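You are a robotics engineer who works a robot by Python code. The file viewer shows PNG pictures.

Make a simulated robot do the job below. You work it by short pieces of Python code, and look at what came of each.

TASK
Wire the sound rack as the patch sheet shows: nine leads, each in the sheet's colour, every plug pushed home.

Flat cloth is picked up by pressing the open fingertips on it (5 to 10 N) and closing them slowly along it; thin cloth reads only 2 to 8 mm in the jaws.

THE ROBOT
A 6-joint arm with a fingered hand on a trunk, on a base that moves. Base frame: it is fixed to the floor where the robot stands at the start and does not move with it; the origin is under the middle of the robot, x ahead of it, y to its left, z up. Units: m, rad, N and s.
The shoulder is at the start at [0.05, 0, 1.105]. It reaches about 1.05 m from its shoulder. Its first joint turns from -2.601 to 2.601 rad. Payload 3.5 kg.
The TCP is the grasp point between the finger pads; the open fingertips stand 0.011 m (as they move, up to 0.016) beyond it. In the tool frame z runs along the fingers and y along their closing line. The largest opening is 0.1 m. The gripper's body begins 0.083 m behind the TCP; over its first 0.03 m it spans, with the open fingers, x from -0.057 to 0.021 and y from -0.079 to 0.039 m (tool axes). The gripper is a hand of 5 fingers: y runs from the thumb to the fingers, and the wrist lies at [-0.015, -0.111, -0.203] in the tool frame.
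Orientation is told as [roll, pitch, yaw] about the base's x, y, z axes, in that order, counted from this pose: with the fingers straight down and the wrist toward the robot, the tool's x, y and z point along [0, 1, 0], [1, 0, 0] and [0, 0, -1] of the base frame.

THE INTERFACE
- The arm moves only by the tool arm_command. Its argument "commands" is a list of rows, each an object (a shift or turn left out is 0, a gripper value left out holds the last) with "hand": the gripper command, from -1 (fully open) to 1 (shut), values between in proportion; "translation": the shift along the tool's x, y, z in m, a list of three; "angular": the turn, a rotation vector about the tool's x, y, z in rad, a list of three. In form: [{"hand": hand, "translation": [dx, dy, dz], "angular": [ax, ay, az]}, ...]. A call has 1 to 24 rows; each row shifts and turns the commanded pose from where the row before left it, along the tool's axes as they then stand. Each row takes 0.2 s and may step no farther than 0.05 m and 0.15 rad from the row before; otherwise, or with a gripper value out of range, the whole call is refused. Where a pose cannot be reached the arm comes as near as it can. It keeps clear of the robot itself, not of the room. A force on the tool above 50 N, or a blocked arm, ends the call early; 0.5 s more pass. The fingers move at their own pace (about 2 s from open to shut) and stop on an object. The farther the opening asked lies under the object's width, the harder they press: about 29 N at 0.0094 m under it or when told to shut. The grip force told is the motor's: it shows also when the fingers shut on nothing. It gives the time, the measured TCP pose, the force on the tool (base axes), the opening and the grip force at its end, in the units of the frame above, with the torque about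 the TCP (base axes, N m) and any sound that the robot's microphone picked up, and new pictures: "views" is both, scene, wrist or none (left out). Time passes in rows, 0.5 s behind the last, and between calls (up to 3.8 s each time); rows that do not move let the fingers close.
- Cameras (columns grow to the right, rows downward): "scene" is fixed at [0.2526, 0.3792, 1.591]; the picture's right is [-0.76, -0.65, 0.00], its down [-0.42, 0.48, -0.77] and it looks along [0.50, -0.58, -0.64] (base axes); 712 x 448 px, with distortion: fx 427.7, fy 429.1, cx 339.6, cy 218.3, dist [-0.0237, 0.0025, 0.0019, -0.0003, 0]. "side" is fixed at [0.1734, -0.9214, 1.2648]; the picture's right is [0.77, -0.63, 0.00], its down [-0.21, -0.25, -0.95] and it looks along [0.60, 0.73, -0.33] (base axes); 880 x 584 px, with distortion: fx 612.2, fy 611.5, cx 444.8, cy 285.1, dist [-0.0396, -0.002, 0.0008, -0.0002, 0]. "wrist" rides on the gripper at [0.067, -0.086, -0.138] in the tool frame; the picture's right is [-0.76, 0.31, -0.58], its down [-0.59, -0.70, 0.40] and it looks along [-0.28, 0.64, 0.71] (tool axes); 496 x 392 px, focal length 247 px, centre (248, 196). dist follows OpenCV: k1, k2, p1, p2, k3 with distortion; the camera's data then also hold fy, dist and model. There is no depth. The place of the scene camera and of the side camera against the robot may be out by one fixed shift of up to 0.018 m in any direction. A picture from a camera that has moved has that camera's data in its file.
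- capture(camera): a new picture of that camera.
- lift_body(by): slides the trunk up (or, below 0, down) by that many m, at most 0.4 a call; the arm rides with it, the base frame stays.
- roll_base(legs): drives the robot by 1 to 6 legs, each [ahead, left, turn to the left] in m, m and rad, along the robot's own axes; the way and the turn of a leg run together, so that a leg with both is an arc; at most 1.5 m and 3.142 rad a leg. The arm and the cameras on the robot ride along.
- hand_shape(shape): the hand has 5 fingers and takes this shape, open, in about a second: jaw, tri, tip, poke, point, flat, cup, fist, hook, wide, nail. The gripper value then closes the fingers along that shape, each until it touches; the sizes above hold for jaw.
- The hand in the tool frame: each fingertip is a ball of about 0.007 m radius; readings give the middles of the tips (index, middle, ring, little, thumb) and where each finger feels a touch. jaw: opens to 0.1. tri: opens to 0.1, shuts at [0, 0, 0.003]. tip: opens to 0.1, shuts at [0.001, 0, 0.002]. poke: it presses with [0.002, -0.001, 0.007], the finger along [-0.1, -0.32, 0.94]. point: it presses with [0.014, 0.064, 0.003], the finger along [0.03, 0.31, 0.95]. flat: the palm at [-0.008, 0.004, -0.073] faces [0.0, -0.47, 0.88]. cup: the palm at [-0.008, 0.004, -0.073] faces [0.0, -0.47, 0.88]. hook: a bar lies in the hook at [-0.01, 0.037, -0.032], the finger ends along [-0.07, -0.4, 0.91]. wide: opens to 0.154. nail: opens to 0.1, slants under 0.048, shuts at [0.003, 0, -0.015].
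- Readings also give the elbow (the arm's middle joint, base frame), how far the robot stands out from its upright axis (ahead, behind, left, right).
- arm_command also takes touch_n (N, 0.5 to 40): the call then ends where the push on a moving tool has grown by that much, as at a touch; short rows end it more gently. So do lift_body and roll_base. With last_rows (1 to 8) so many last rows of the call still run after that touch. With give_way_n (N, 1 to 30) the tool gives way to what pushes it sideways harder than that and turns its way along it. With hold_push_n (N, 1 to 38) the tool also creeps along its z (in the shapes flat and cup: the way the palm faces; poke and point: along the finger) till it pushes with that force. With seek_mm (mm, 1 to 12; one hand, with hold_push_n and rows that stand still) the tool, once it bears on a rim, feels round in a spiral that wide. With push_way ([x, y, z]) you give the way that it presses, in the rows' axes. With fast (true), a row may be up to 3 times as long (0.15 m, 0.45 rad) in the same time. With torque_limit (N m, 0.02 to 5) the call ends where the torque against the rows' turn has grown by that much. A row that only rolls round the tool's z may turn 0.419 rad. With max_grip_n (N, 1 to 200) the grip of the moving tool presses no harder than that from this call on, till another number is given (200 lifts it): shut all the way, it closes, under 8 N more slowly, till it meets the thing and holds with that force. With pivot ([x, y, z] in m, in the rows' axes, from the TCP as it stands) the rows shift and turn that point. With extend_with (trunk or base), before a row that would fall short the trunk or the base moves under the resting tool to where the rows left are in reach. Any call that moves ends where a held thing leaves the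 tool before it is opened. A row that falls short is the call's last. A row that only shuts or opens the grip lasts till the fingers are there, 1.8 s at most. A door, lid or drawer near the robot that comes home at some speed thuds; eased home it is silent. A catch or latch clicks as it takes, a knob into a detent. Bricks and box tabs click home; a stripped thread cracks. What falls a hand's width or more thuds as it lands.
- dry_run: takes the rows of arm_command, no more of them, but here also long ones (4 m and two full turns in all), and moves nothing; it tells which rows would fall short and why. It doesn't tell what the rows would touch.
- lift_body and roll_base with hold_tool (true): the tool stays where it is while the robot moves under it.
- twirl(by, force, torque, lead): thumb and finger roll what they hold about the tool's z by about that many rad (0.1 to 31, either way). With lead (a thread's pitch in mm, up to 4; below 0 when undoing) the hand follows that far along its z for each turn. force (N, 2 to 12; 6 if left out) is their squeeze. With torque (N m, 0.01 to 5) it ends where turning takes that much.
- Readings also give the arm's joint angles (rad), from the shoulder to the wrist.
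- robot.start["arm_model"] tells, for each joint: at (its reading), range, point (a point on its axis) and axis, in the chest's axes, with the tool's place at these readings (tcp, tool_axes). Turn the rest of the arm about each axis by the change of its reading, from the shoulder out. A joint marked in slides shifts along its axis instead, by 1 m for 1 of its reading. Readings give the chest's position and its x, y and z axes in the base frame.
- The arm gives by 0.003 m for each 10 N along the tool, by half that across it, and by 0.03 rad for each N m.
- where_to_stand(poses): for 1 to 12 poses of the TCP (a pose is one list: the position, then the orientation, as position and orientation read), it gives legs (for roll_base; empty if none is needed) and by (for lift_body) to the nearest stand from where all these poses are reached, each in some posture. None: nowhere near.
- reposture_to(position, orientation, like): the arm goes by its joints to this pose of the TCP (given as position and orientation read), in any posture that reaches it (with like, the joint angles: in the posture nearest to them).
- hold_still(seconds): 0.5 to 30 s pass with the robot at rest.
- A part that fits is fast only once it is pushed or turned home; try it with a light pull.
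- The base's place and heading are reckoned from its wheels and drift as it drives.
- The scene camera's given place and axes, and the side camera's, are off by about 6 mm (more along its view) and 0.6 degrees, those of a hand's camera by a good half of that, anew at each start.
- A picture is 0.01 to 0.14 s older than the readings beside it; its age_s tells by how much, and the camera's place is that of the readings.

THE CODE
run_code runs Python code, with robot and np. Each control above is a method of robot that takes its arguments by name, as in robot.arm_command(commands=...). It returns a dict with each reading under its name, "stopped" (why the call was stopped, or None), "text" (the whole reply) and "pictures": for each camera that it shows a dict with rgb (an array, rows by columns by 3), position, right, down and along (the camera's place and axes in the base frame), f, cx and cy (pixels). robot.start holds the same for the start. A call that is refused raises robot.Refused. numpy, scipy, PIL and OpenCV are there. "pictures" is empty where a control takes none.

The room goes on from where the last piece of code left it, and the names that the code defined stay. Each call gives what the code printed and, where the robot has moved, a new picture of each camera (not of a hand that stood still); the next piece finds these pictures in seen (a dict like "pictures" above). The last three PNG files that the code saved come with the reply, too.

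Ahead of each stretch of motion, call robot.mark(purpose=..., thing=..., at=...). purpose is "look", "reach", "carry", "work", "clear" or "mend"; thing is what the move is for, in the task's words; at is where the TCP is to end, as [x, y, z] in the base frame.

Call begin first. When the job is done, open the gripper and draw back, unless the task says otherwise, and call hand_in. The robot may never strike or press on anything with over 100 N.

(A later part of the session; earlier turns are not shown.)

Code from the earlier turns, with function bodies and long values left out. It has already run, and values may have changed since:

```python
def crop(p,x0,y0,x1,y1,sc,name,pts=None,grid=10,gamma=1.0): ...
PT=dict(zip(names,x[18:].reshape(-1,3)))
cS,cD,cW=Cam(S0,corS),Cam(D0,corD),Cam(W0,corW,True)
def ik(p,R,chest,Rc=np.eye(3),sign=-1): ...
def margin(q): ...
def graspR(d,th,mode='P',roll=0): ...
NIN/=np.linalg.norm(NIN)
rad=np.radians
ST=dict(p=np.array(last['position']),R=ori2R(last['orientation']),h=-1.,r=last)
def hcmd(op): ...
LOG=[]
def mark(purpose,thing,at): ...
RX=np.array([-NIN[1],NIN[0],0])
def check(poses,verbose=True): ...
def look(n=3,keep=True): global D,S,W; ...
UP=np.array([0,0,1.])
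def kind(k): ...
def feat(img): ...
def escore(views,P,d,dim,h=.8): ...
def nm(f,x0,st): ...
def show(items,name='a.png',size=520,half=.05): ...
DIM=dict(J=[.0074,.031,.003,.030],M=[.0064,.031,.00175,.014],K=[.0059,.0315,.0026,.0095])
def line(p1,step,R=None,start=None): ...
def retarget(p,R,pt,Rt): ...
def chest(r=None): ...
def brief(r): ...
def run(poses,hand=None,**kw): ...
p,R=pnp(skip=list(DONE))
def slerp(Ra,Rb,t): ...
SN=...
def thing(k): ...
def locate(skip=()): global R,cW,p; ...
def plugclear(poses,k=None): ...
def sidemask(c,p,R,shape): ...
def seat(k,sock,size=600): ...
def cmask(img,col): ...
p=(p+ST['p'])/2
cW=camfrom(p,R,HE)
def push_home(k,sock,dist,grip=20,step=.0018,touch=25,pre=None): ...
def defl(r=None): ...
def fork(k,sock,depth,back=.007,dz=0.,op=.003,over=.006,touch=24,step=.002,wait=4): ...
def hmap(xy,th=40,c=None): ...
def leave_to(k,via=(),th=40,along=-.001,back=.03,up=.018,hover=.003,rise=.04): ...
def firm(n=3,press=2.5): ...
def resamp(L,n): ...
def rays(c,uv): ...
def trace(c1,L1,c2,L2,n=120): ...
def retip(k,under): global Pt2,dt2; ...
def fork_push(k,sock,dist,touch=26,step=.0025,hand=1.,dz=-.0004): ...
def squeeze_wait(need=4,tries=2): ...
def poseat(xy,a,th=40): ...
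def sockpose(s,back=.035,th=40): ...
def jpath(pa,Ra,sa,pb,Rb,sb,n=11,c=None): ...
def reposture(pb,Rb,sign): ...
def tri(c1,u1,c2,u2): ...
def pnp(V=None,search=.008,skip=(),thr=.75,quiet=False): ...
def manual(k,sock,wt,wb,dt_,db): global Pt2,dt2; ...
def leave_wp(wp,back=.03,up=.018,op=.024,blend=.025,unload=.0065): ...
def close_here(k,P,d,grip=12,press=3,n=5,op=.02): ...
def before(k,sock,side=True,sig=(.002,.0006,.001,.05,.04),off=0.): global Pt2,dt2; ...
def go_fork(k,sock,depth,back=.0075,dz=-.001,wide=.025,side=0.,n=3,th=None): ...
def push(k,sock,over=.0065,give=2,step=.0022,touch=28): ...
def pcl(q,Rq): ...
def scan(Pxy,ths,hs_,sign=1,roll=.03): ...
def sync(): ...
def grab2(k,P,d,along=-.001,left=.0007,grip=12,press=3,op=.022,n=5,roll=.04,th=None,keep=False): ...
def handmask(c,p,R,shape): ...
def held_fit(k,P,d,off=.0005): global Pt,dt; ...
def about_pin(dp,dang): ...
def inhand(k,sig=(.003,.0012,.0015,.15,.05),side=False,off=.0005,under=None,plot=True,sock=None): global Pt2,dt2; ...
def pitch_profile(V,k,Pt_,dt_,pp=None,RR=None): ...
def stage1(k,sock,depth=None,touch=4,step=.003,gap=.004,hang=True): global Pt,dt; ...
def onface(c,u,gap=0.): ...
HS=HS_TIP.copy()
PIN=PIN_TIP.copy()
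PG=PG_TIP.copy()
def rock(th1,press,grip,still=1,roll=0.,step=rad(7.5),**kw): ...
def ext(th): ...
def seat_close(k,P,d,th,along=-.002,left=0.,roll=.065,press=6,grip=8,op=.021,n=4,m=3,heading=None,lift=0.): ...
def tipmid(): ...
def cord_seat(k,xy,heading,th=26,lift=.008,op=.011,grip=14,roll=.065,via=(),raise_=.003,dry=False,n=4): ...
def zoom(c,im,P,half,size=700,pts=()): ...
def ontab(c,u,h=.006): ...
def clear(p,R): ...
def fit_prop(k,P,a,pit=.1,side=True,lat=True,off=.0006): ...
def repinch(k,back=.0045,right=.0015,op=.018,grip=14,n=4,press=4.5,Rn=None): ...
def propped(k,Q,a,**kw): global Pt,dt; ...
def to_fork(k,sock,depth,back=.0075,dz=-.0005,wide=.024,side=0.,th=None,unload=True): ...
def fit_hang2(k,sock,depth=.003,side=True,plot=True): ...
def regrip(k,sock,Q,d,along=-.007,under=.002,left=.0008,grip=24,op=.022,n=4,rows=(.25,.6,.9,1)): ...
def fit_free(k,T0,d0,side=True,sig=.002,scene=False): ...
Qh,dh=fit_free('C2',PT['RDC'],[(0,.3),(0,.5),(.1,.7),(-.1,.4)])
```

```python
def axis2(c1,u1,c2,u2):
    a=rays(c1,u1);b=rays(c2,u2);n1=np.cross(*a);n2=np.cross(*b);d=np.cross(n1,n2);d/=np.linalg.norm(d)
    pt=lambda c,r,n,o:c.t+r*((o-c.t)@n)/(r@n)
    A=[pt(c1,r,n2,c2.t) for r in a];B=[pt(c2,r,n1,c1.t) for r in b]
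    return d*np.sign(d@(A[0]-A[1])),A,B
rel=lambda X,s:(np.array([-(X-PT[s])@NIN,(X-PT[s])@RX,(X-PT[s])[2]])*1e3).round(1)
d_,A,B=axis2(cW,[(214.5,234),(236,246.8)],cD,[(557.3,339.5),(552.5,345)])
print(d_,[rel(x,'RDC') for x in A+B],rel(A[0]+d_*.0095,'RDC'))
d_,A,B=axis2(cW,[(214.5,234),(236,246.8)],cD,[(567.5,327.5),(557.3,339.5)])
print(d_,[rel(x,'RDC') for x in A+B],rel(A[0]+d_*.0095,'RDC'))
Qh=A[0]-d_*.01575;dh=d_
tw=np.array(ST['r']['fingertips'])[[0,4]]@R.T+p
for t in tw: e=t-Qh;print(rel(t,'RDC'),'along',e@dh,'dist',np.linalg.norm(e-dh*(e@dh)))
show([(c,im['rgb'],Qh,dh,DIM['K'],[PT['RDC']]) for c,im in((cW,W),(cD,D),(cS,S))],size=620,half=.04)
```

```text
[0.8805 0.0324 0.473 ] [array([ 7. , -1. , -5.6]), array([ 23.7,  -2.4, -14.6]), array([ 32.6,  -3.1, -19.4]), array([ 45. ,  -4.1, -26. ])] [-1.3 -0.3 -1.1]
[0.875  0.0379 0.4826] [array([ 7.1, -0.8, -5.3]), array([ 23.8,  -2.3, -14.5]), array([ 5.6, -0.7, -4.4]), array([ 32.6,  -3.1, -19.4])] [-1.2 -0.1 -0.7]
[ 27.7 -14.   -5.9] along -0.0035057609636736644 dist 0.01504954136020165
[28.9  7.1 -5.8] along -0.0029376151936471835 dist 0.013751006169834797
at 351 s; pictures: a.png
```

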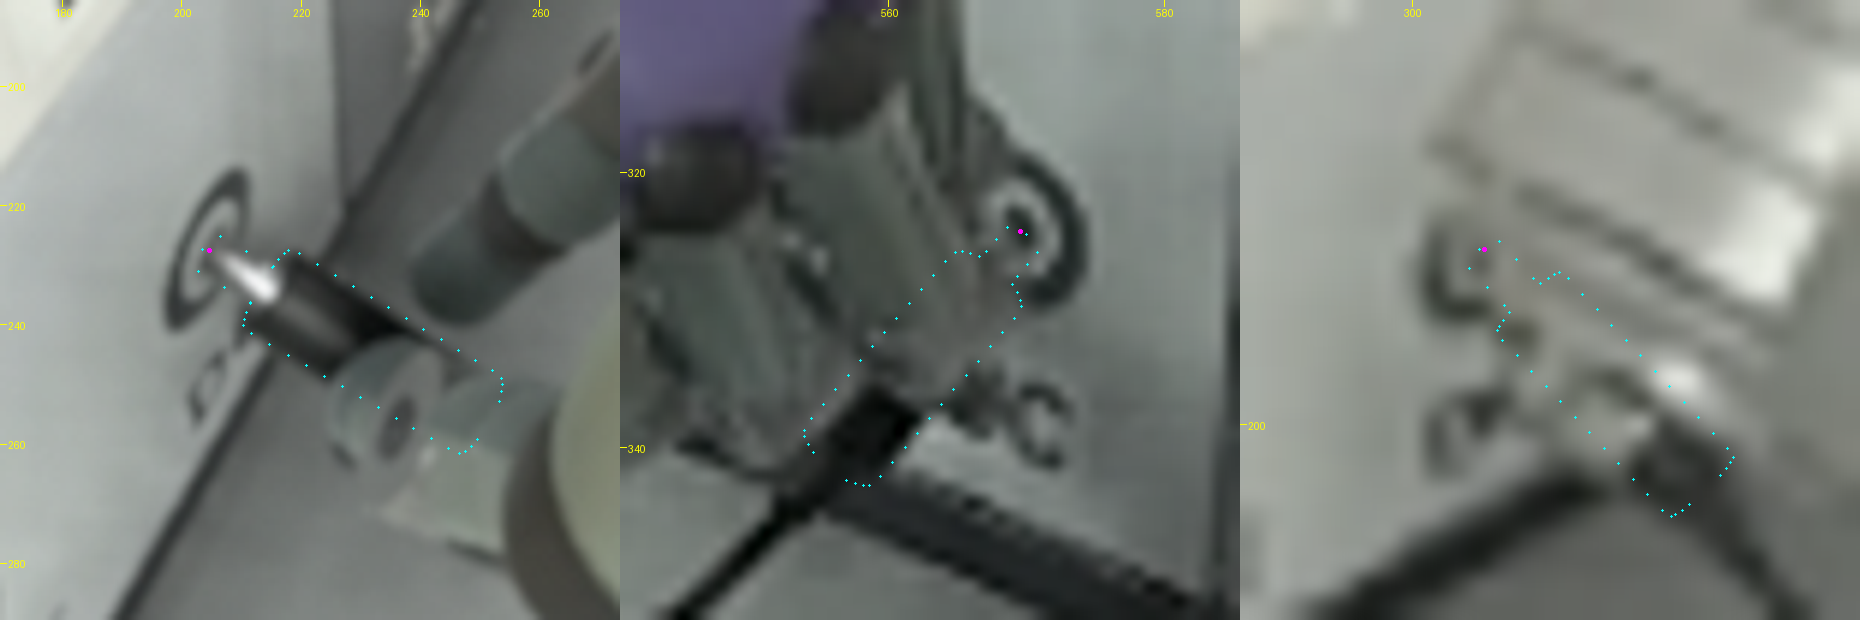

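```python
for i in (94,95,96,97,98,99,100,101,102):
    r=LOG[i];print(i,r['opening'],r['fingertips'],r['orientation'])
HSt=HS.copy();PINt=PIN.copy();PGt=PG.copy()
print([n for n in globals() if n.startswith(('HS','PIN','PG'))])
HSn=HS.copy()
HSn[0]=[.002,.012,-.012,.008];HSn[1]=[.002,-.012,-.012,.008];HSn[2]=[.002,.04,-.04,.01];HSn[4]=[.002,-.034,-.028,.011]
HS=HSn
PN=np.array([.002,0,-.0085])
c_,Rc_=chest()
for sk in ['RDC','P12','P5','RTC','TTC','HDC']:
    print(sk)
    for th,back in ((10,.031),(15,.031),(20,.024),(24,.024)):
        o=''
        for ro in (0,12,24,36):
            Rg=graspR(NIN,rad(th),roll=rad(ro));pg=PT[sk]-NIN*back-Rg@PN
            m1=margin(ik(pg,Rg,c_,Rc_,1));m2=margin(ik(pg,Rg,c_,Rc_,-1))
            o+='  | f%5.2f/%d n%5.2f/%d %3.0f %3.0f'%(*m1,*m2,clear(pg,Rg)[1][2:].min()*1e3,pcl(pg,Rg)*1e3)
        print('%3d'%th,o)
HS=HSt
```

```text
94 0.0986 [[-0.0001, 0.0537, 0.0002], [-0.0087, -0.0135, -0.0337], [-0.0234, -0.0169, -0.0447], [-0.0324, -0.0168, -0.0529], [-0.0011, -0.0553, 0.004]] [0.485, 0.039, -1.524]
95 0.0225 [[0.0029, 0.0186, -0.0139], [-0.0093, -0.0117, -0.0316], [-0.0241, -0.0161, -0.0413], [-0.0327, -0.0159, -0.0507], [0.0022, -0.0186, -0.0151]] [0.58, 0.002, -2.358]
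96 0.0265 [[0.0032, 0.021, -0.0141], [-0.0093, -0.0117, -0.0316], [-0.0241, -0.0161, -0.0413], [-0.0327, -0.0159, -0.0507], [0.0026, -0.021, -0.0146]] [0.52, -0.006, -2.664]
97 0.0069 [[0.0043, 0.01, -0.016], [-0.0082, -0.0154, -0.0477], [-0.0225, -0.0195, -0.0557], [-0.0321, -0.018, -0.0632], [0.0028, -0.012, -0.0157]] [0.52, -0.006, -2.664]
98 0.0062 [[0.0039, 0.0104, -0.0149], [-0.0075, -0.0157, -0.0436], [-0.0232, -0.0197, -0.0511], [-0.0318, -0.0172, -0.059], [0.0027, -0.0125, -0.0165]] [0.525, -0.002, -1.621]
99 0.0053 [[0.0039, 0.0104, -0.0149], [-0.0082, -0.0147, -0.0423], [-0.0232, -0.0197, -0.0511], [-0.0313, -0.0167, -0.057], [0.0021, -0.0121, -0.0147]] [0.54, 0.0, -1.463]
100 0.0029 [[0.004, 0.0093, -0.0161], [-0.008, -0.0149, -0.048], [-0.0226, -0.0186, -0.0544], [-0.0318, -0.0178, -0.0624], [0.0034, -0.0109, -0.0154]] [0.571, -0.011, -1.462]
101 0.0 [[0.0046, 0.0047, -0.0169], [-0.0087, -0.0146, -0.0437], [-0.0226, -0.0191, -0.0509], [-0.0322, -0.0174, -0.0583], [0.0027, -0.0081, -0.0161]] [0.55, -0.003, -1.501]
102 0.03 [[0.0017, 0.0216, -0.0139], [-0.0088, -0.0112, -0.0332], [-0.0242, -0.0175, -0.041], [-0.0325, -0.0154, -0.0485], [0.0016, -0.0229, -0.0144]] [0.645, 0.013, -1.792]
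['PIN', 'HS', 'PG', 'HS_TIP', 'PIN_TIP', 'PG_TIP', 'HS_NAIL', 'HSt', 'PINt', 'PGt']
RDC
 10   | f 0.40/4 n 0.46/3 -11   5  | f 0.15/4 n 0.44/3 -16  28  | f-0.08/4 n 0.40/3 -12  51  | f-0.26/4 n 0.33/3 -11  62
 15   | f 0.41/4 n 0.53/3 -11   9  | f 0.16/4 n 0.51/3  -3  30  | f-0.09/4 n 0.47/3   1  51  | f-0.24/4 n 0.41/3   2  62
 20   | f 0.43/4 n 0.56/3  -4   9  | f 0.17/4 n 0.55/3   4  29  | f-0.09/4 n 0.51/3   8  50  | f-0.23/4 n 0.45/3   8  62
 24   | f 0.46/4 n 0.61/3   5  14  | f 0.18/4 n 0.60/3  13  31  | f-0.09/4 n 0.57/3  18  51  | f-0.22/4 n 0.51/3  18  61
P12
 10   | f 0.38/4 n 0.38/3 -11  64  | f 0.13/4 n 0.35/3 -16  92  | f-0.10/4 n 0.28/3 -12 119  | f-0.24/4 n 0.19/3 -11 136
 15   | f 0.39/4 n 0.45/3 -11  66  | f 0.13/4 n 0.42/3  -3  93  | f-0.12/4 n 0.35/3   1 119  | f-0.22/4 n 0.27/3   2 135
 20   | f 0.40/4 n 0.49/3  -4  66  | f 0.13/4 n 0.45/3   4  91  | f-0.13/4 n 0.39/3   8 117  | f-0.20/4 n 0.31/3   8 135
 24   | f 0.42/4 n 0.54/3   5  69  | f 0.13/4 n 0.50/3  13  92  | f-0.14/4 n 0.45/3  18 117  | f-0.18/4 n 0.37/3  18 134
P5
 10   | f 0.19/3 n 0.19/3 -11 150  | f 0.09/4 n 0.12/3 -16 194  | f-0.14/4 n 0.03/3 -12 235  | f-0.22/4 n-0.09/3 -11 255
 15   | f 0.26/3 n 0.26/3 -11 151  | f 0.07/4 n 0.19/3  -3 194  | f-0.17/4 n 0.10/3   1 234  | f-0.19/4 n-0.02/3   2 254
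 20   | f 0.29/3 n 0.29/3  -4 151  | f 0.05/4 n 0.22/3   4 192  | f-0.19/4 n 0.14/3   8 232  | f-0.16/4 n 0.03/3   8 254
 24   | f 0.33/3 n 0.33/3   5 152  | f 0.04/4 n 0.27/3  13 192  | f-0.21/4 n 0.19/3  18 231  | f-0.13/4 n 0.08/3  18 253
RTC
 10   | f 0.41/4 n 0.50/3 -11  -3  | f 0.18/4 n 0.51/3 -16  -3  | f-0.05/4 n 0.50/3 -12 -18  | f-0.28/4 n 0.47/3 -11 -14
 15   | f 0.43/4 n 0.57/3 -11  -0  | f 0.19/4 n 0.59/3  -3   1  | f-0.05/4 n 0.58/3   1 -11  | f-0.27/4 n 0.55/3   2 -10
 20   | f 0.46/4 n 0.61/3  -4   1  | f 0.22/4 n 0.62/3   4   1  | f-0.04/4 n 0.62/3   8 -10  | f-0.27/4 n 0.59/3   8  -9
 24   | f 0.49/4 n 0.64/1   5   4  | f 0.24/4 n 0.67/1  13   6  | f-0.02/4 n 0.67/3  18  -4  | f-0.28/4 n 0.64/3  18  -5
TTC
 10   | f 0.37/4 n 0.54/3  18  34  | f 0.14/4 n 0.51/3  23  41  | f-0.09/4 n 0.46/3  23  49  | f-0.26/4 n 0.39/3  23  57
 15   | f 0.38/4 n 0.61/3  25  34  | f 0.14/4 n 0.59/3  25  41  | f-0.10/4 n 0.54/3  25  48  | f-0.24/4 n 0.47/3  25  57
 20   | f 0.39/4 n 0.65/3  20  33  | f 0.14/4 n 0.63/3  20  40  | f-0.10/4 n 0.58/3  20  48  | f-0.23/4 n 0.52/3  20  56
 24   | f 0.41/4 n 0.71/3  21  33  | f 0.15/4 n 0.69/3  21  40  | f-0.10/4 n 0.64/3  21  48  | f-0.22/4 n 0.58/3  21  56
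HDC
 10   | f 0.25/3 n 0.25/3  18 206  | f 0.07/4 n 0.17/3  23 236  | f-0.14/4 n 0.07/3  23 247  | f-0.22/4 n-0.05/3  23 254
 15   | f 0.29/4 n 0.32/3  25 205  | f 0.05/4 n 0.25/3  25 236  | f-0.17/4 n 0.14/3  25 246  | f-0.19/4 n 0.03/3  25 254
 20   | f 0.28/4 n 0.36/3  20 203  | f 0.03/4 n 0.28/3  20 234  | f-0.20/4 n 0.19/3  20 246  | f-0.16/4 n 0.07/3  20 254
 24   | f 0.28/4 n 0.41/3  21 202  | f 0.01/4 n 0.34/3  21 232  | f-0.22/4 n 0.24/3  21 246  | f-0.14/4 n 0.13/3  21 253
at 351 s; pictures: none, as the robot has not moved
```

```python
HS=HSn;PIN=np.array([.0033,-.0005,-.0152]);PG=PIN.copy()
mark('mend',thing('C2'),Qh)
r=robot.hand_shape(shape='nail');ST['r']=r;brief(r);LOG.append(r);ST['h']=-1.
c1=Qh-dh*.006-R[:,2]*.002;pn=c1-R@PIN;p1,R1=retarget(p,R,pn,R);p0=ST['p'].copy();print(p1-p0)
path=[(p0+(p1-p0)*f,R1) for f in(0,0,.05,.2,.45,.7,.9,1)];check(path);plugclear(path)
r=run(path,hcmd(.026));ST['h']=hcmd(.026);print(r['fingertips'])
robot.capture(camera='wrist');locate(skip=['RDC'])
tw=np.array(ST['r']['fingertips'])[[0,4]]@R.T+p
for t in tw: e=t-Qh;print(rel(t,'RDC'),'along/left/up',np.round([e@dh*1e3,e@RX*1e3,e@np.cross(dh,RX)*1e3],1))
show([(c,im['rgb'],Qh,dh,DIM['K'],[PT['RDC'],*tw]) for c,im in((cW,W),(cD,D),(cS,S))],size=620,half=.04)
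```

```text
t 352.3 stop: - | p [ 0.9321 -0.3023  0.8498] err [0. 0. 0.] F [0.0, -0.3, -0.1] open 0.0962 grip 0.0
[ 0.0102 -0.0035 -0.025 ]
8 rows; margin 0.455 (joint 4, row 0) max step [0.   0.01 0.   0.   0.01 0.01 0.01] end [ 0.25  1.24  0.    0.18  2.38  0.66 -1.17] | table 0.030 (7, 11) rack 0.018 (7, 0)
gap to seated plugs 0.029, pin to rack 9.000
t 355.7 stop: - | p [ 0.9424 -0.3058  0.8235] err [ 0.1  0.  -1.3] F [-0.6, -0.2, -0.5] open 0.0259 grip 0.0
[[0.0021, 0.0198, -0.0142], [-0.009, -0.0129, -0.0325], [-0.0233, -0.0172, -0.0409], [-0.0323, -0.0161, -0.0493], [0.002, -0.021, -0.0156]]
pnp 5 rings; shift [-0.4 -1.   0.8 -0.2 -0.6 -0.1] rms px 0.04 bad []
true-cmd mm [-0.3 -1.  -0.5] mrad [-0.  1. -0.]
[ 26.7 -23.3 -15.5] along/left/up [ -8.  -21.3   0.5]
[ 31.1  17.2 -13. ] along/left/up [-7.5 19.2  4.8]
at 356 s; pictures: scene, wrist, side, a.png
```

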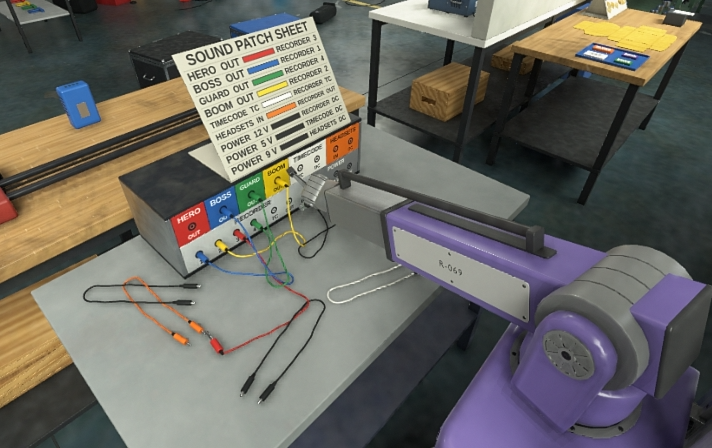

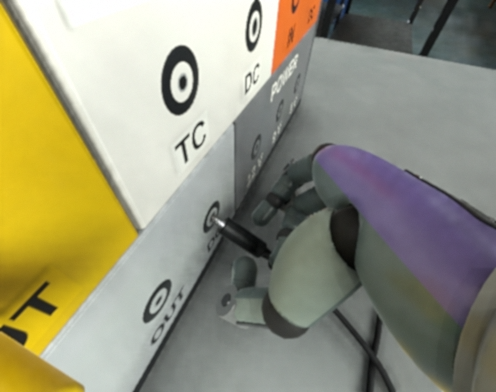

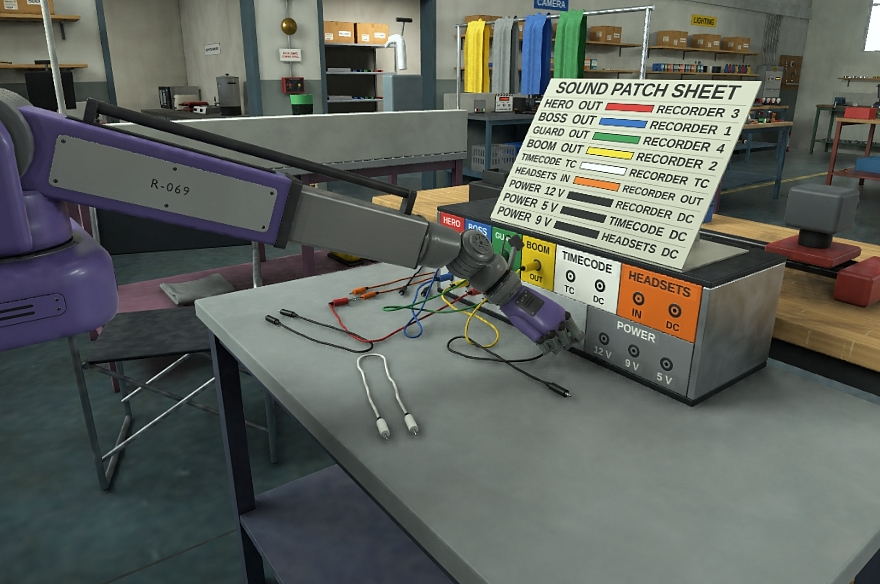

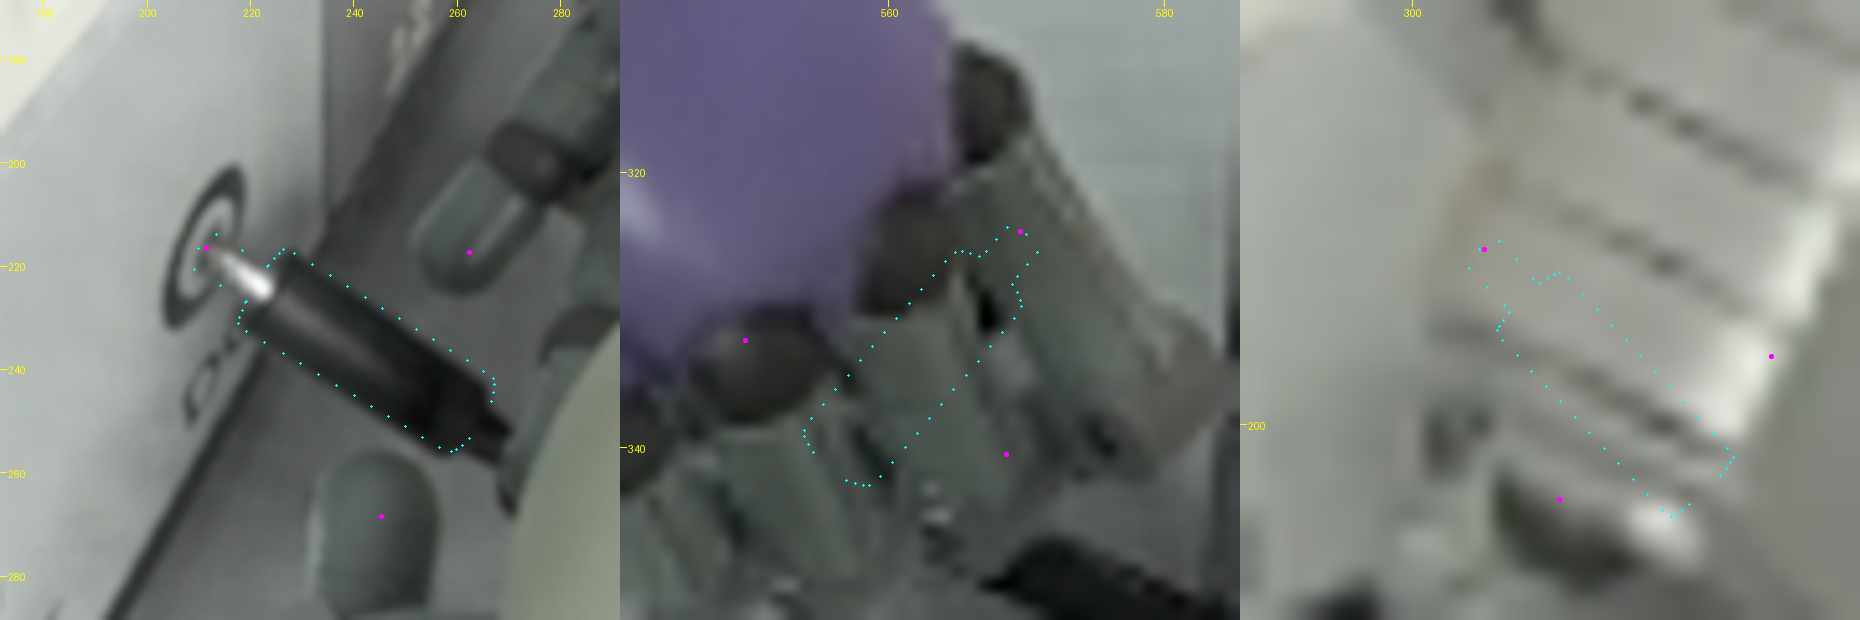

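```python
q=ST['p']+RX*.0007
mark('reach',thing('C2'),q)
r=run([(q,ST['R'])]*4,1.,max_grip_n=12);ST['h']=1.;print(r['fingertips'])
robot.capture(camera='wrist');locate(skip=['RDC'])
tw=np.array(ST['r']['fingertips'])[[0,4]]@R.T+p
for t in tw: e=t-Qh;print(rel(t,'RDC'),'along/left/up',np.round([e@dh*1e3,e@RX*1e3,e@np.cross(dh,RX)*1e3],1))
show([(c,im['rgb'],Qh,dh,DIM['K'],[PT['RDC'],*tw]) for c,im in((cW,W),(cD,D))],size=750,half=.04)
```

```text
t 358.0 stop: - | p [ 0.9427 -0.304   0.8241] err [ 0.4  1.1 -0.7] F [-1.7, -1.0, 0.6] open 0.0032 grip 11.5
    mean force: [-0.94, -1.14, -0.11]
    touch: [[0.0051, 0.0058, -0.013], -, -, -, [0.0017, -0.0053, -0.0108]]
[[0.0051, 0.009, -0.0151], [-0.0079, -0.0166, -0.047], [-0.0234, -0.0204, -0.0528], [-0.0304, -0.0186, -0.0605], [0.0037, -0.0112, -0.0146]]
pnp 5 rings; shift [-1.  -1.7  0.1 -0.5  0.8  0.3] rms px 0.04 bad []
true-cmd mm [-0.6 -0.6 -0.6] mrad [ 1.  0. -1.]
[ 26.  -11.4 -12.8] along/left/up [-5.2 -9.4  2.5]
[ 28.6   8.7 -13.3] along/left/up [-6.2 10.7  3.3]
at 358 s; pictures: scene, wrist, side, a.png
```

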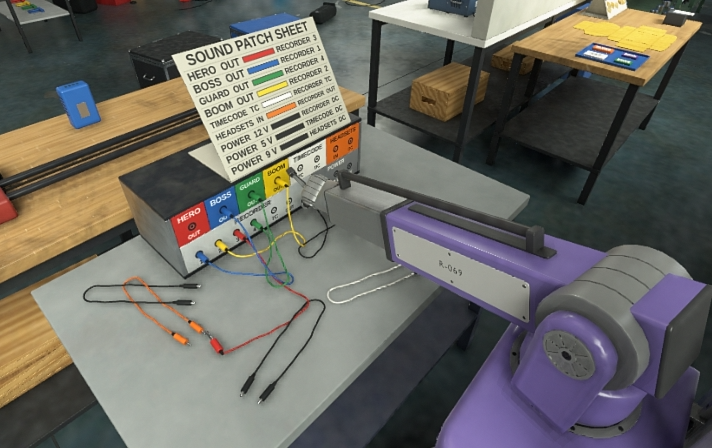

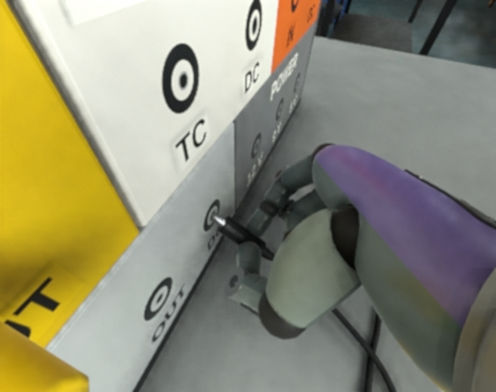

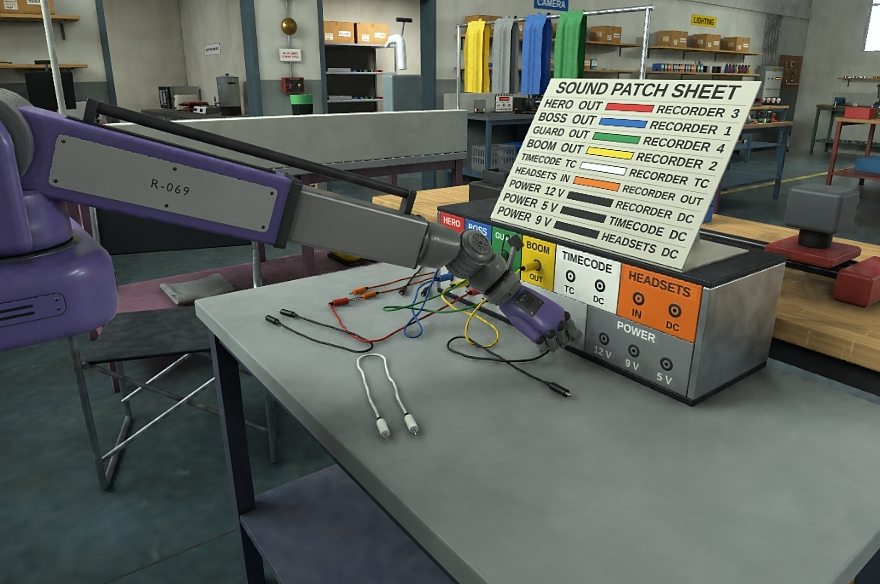

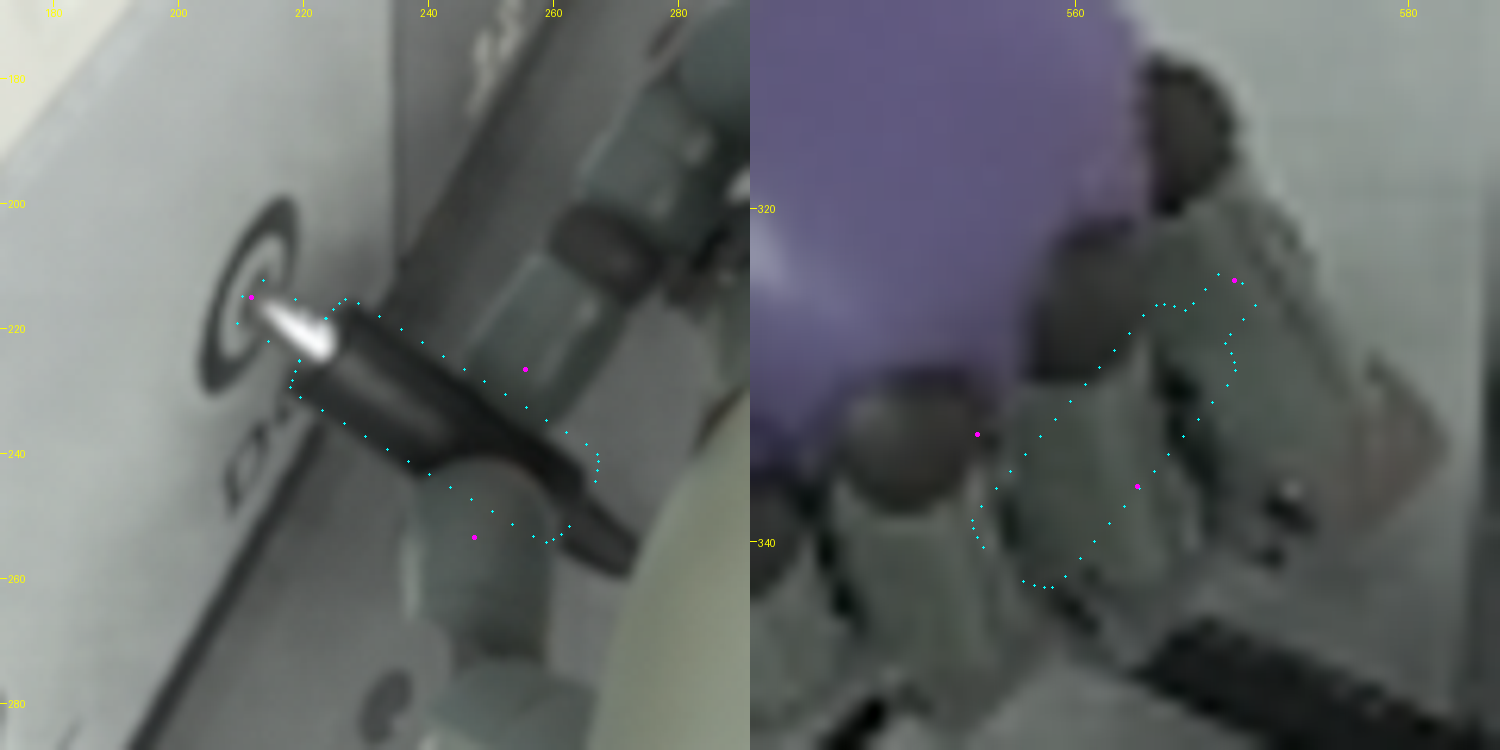

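```python
def fit_anch(k,T0,x0s,sigT=.0008,sigL=.0006,side=False,off=0.,plot=True,sock=None):
    dm=DIM[kind(k)];vs=[(cW,feat(W['f32']),1,handmask(cW,p,R,W['rgb'].shape))]
    if side: vs.append((cD,feat(D['f32']),.7,sidemask(cD,p,R,D['rgb'].shape)))
    mid=p+R@(tipmid()+[0,off,0]);sigT=np.array(sigT)
    def un(x):
        d=NIN+RX*x[3]+UP*x[4];d/=np.linalg.norm(d);return T0+NIN*x[0]+RX*x[1]+UP*x[2]-d*(dm[1]/2+dm[3]),d
    def f(x,h):
        Q,d=un(x);e=mid-Q;e=e-d*(e@d);return -escore(vs,Q,d,dm,h)+.012*(np.sum((x[:3]/sigT)**2)+((e@R[:,1])/sigL)**2)
    res=[]
    for u0 in x0s:
        x=np.array([0,0,0,*u0])
        for h in(1.4,.8): o=nm(lambda x:f(x,h),x,[.001,.0006,.0006,.03,.05]);x=o.x
        res.append((o.fun,x));print(round(o.fun,3),x.round(4))
    x=min(res,key=lambda v:v[0])[1];Q,d=un(x);e=mid-Q;u=np.cross(d,R[:,1]);u*=np.sign(u[2])/np.linalg.norm(u)
    print('droop %.1f; pinch along %.1f above axis %.1f mm; theta_rel %.1f'%(np.degrees(np.arcsin(d[2])),e@d*1e3,e@u*1e3,np.degrees(np.arcsin(d@R[:,2]))),R.T@(Q-p),R.T@d)
    if plot: show([(c,im['rgb'],Q,d,dm,[PT[sock]] if sock else []) for c,im in((cW,W),(cD,D))],size=750,half=.04)
    return Q,d
T0=Qh+dh*(.01575+.0095)
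Q2,d2=fit_anch('C2',T0,[(.04,.5),(0,.6),(.04,.65)],sock='RDC')
```

```text
-1.787 [-0.0001 -0.      0.0003  0.0547  0.6286]
-1.787 [-0.0001 -0.      0.0003  0.0545  0.6281]
-1.787 [-0.0001 -0.      0.0003  0.0549  0.629 ]
droop 32.1; pinch along -5.6 above axis 4.3 mm; theta_rel 2.6 [ 0.0098 -0.0005 -0.0103] [0.9989 0.0067 0.0456]
at 358 s; pictures: a.png
```

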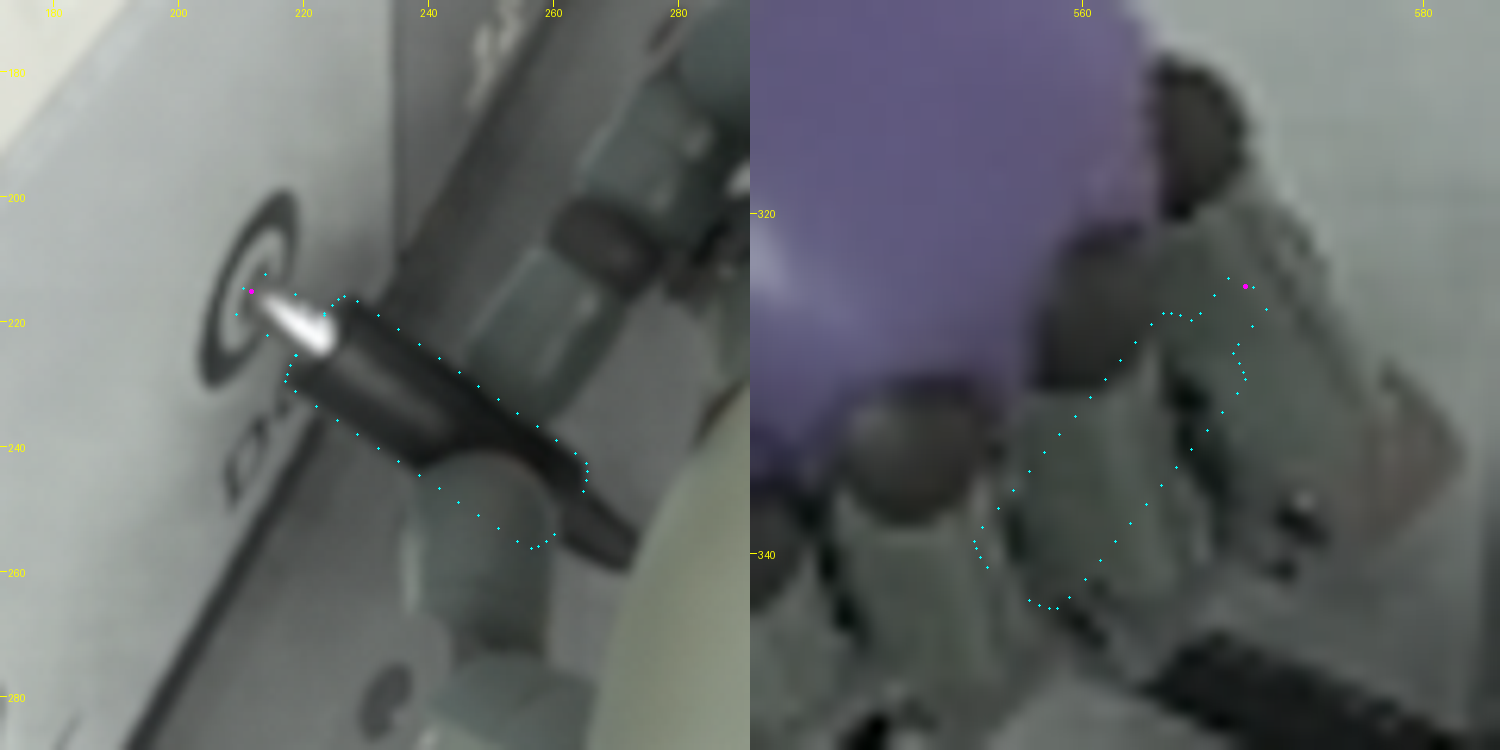

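```python
Pt,dt=R.T@(Q2-p),R.T@d2
def swing(k,sock,th,droop=None,depth=.002,roll=14,n=5,dz=-.0003,**kw):
    """move so that the pin's tip stays in the socket; droop None: the plug turns with the hand, else it is set to that slope"""
    dm=DIM[kind(k)];G=Pt+dt*((tipmid()-Pt)@dt);Tt=Pt+dt*(dm[1]/2+dm[3]);L=np.linalg.norm(Tt-G)
    R1=graspR(NIN,rad(th),roll=rad(roll));T0=p+R@Tt;T1=PT[sock]+NIN*depth+UP*dz;d0=R@dt
    d1=R1@dt if droop is None else NIN*np.cos(rad(droop))+UP*np.sin(rad(droop));path=[]
    for i in range(n):
        f=(i+1)/n;Rn=slerp(R,R1,f);d=Rn@dt if droop is None else (d0+(d1-d0)*f)/np.linalg.norm(d0+(d1-d0)*f)
        path.append(retarget(p,R,T0+(T1-T0)*f-d*L-Rn@G,Rn))
    check(path);plugclear(path);mark('work',thing(k)+' into '+SN[sock],path[-1][0])
    r=run(path,1.,**kw);print('tips',r['fingertips'][0],r['fingertips'][4])
    robot.capture(camera='wrist');locate(skip=[sock]);return T1,d1
sync()
T1,d1=swing('C2','RDC',17.5,n=5)
u=d1/(d1@NIN)
Q2,d2=fit_anch('C2',T1,[(u@RX,u[2]),(u@RX,u[2]-.1)],sigT=(.0015,.0008,.0008),sock='RDC')
```

```text
5 rows; margin 0.123 (joint 4, row 4) max step [0.01 0.02 0.   0.01 0.1  0.08 0.1 ] end [ 0.27  1.34  0.    0.23  2.74  1.03 -1.51] | table 0.032 (0, 11) rack -0.002 (4, 16)
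gap to seated plugs 0.028, pin to rack 9.000
t 359.5 stop: - | p [ 0.9371 -0.2993  0.8322] err [ 1.3  0.3 -0.7] F [-3.6, -1.2, -0.4] open 0.0029 grip 11.9
    touch: [[0.0049, 0.0053, -0.0129], -, -, -, [0.0015, -0.0067, -0.0112]]
tips [0.0044, 0.0077, -0.0148] [0.0037, -0.0112, -0.0146]
no rings
true-cmd mm [ 1.3  0.3 -0.7] mrad [-0. -2. -3.]
-1.958 [-0.0007  0.0005  0.0001 -0.0901  0.2776]
-1.958 [-0.0007  0.0005  0.0001 -0.0897  0.2779]
droop 15.5; pinch along -4.2 above axis 3.6 mm; theta_rel 1.4 [ 0.0082 -0.0012 -0.011 ] [0.9996 0.0168 0.0242]
at 360 s; pictures: scene, wrist, side, a.png
```

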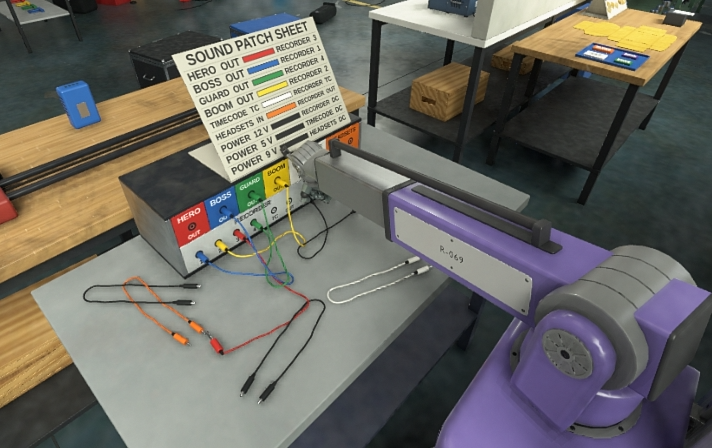

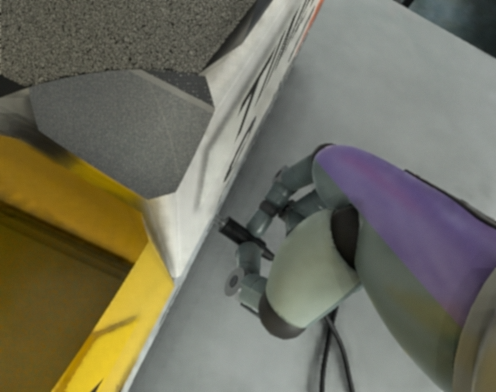

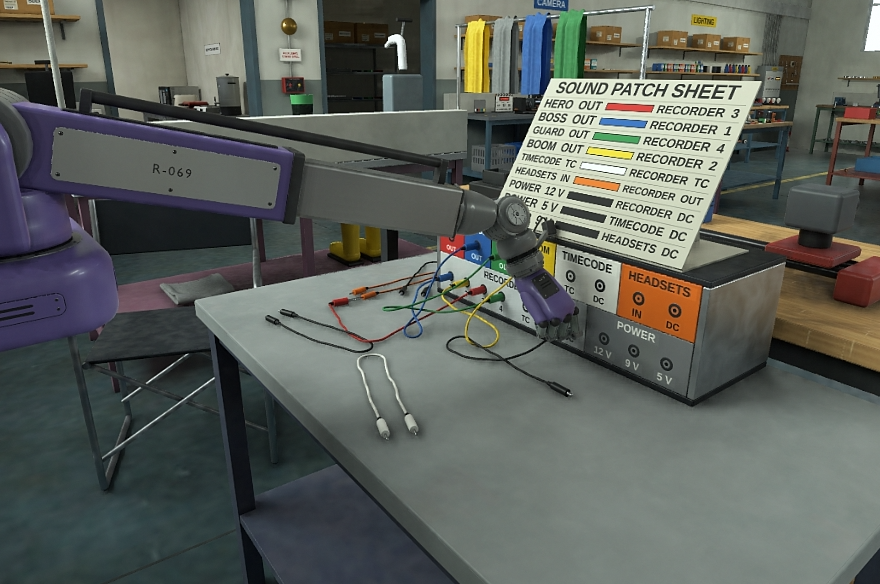

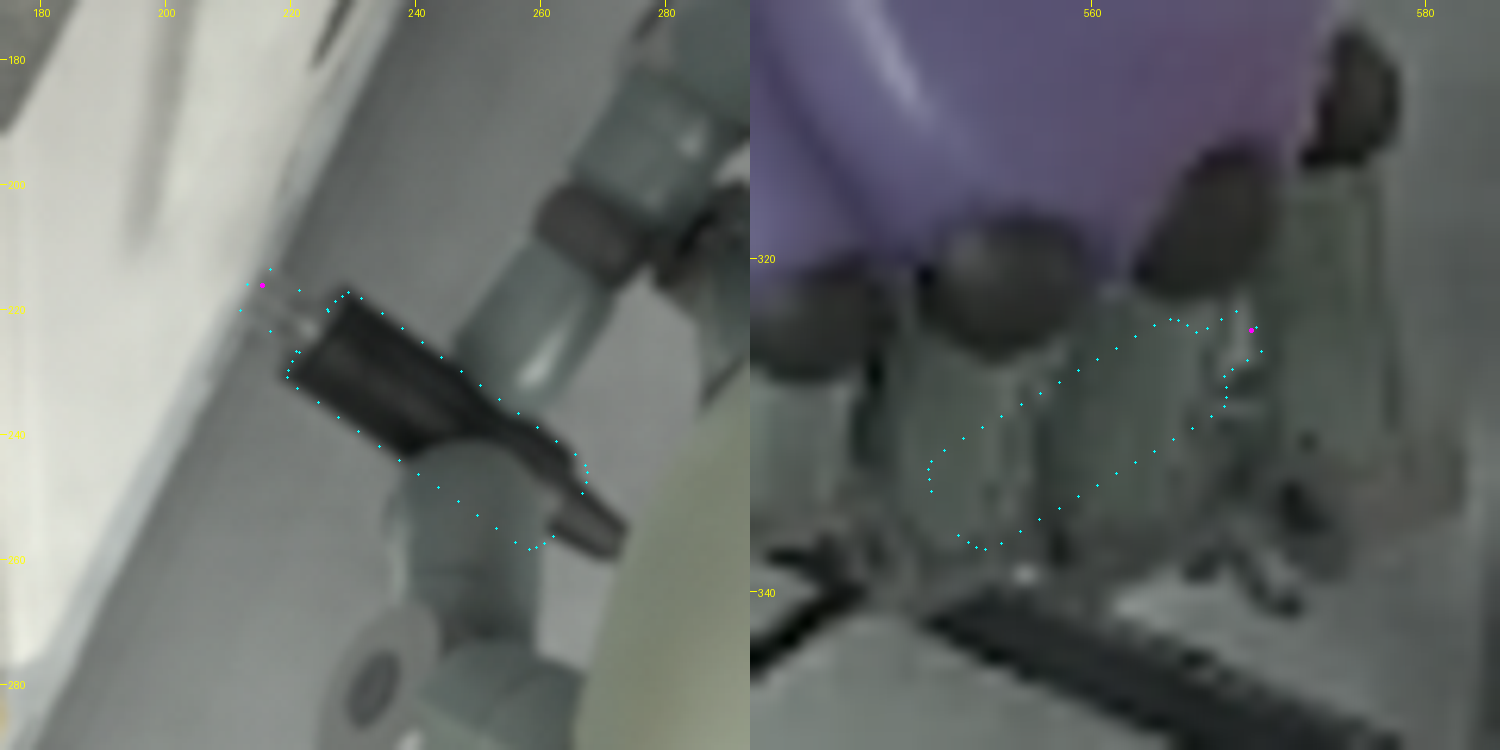

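```python
print(ST['r']['wrist_torque'],'lens',rel(p+R@np.array([.067,-.086,-.138]),'RDC'))
Pt,dt=R.T@(Q2-p),R.T@d2
T1,d1=swing('C2','RDC',22,droop=-1,depth=.0027,n=5,max_grip_n=8)
print(ST['r']['wrist_torque'],'lens',rel(p+R@np.array([.067,-.086,-.138]),'RDC'))
Q2,d2=fit_anch('C2',T1,[(0,0),(0,.1),(-.05,.25)],sigT=(.0015,.0008,.0012),sock='RDC')
```

```text
[0.03, -0.13, -0.01] lens [  5.1  51.4 148.3]
5 rows; margin 0.123 (joint 4, row 0) max step [0.   0.   0.   0.   0.   0.01 0.01] end [ 0.28  1.34  0.    0.21  2.74  0.97 -1.47] | table 0.045 (0, 11) rack 0.001 (0, 16)
gap to seated plugs 0.030, pin to rack 9.000
t 360.9 stop: - | p [ 0.9386 -0.303   0.8418] err [ 1.8 -0.3  0.6] F [-0.1, 0.8, 0.7] open 0.0033 grip 8.2
    touch: [[0.0029, 0.0047, -0.0113], -, -, -, [0.0008, -0.0058, -0.0082]]
tips [0.0038, 0.0089, -0.0147] [0.0037, -0.0112, -0.0146]
pnp 3 rings; shift [-0.9  0.3 -0.5 -0.7  0.3  0.7] rms px 0.07 bad []
true-cmd mm [ 0.9 -0.   0.1] mrad [-3.  5.  2.]
[0.0, 0.0, 0.02] lens [ 15.3  48.3 158.4]
-2.12 [-0.0002 -0.0001 -0.0002  0.0121 -0.019 ]
-2.12 [-0.0002 -0.0001 -0.0002  0.0121 -0.0189]
-2.12 [-0.0002 -0.0001 -0.0002  0.0121 -0.0191]
droop -1.1; pinch along -5.8 above axis 4.1 mm; theta_rel 22.8 [ 0.0075 -0.0008 -0.0087] [ 0.922  -0.0038  0.3872]
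at 361 s; pictures: scene, wrist, side, a.png
```

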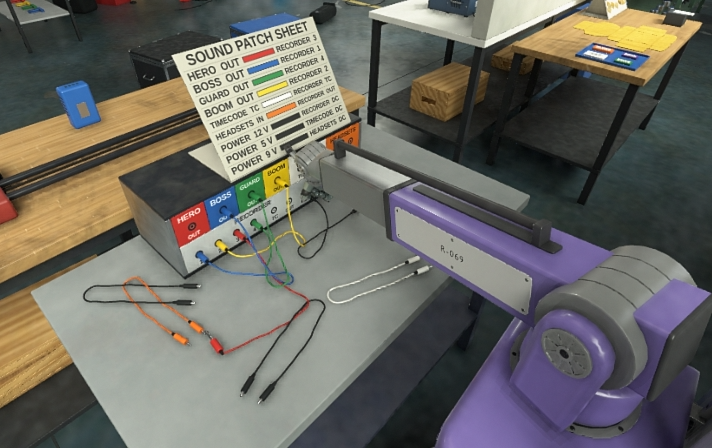

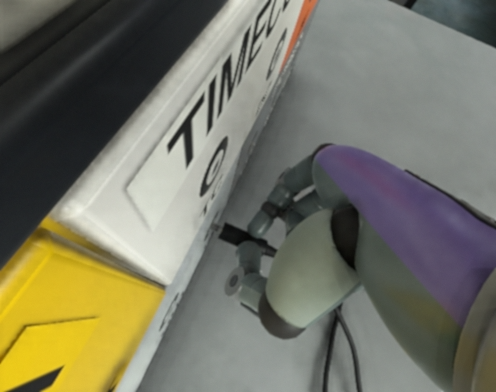

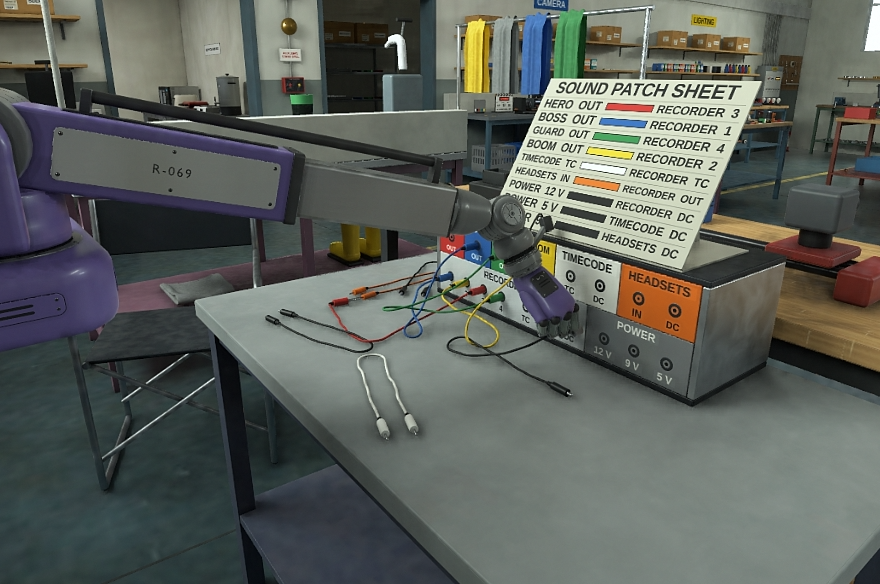

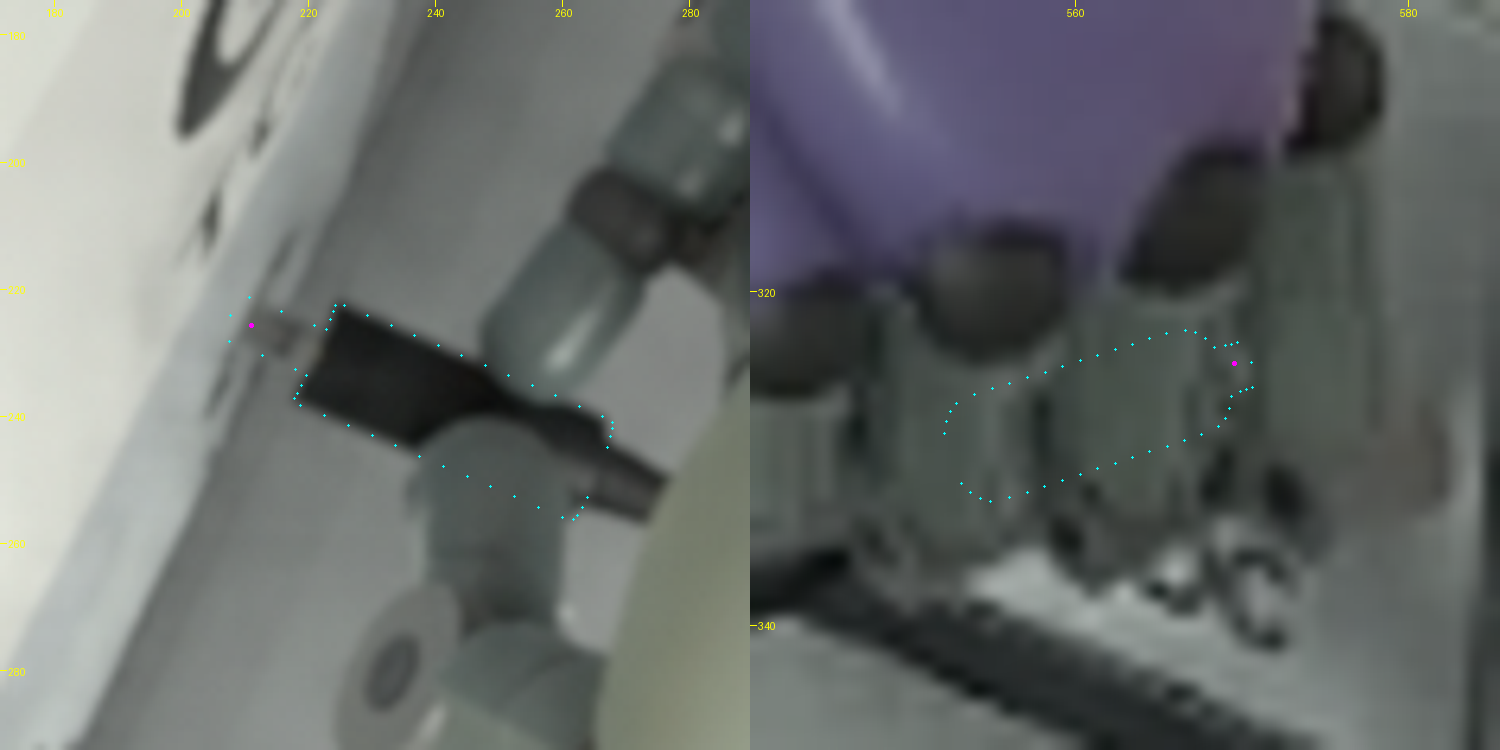

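```python
Pt,dt=R.T@(Q2-p),R.T@d2
sync()
path=[(ST['p'],ST['R'])];path+=line(ST['p']+NIN*.0105,.0021)
check(path[-1:]);mark('work',thing('C2')+' into '+SN['RDC'],path[-1][0])
r=run(path,hand=1.,give_way_n=2,touch_n=16,max_grip_n=18);print('tips',r['fingertips'][0],r['fingertips'][4],r['wrist_torque'])
robot.capture(camera='wrist');locate(skip=['RDC']);seat('C2','RDC',size=750);print('lens',rel(p+R@np.array([.067,-.086,-.138]),'RDC'))
```

```text
1 rows; margin 0.129 (joint 4, row 0) max step [0.   0.   0.   0.01 0.   0.   0.  ] end [ 0.27  1.35  0.    0.22  2.73  0.97 -1.47] | table 0.049 (0, 11) rack 0.002 (0, 16)
t 362.6 stop: - | p [ 0.9442 -0.303   0.8412] err [-4.   0.1 -0.1] F [-10.0, 1.4, -0.3] open 0.002 grip 18.1
    touch: [[0.0012, 0.0055, -0.0086], -, -, -, [0.0002, -0.0057, -0.0092]]
tips [0.0044, 0.0073, -0.0156] [0.0008, -0.011, -0.0145] [-0.01, -0.09, -0.01]
pnp 2 rings; shift [ 0.  -0.5  1.3 -0.  -0.  -0.2] rms px 0.02 bad []
true-cmd mm [-4.  -0.3  1.3] mrad [ 0. -2. -3.]
fingertip back/left/up from the socket [ 21.7 -10.1   4.4]
fingertip back/left/up from the socket [24.7  8.2  6.5]
lens [  8.9  47.7 159.7]
at 363 s; pictures: scene, wrist, side, a.png
```

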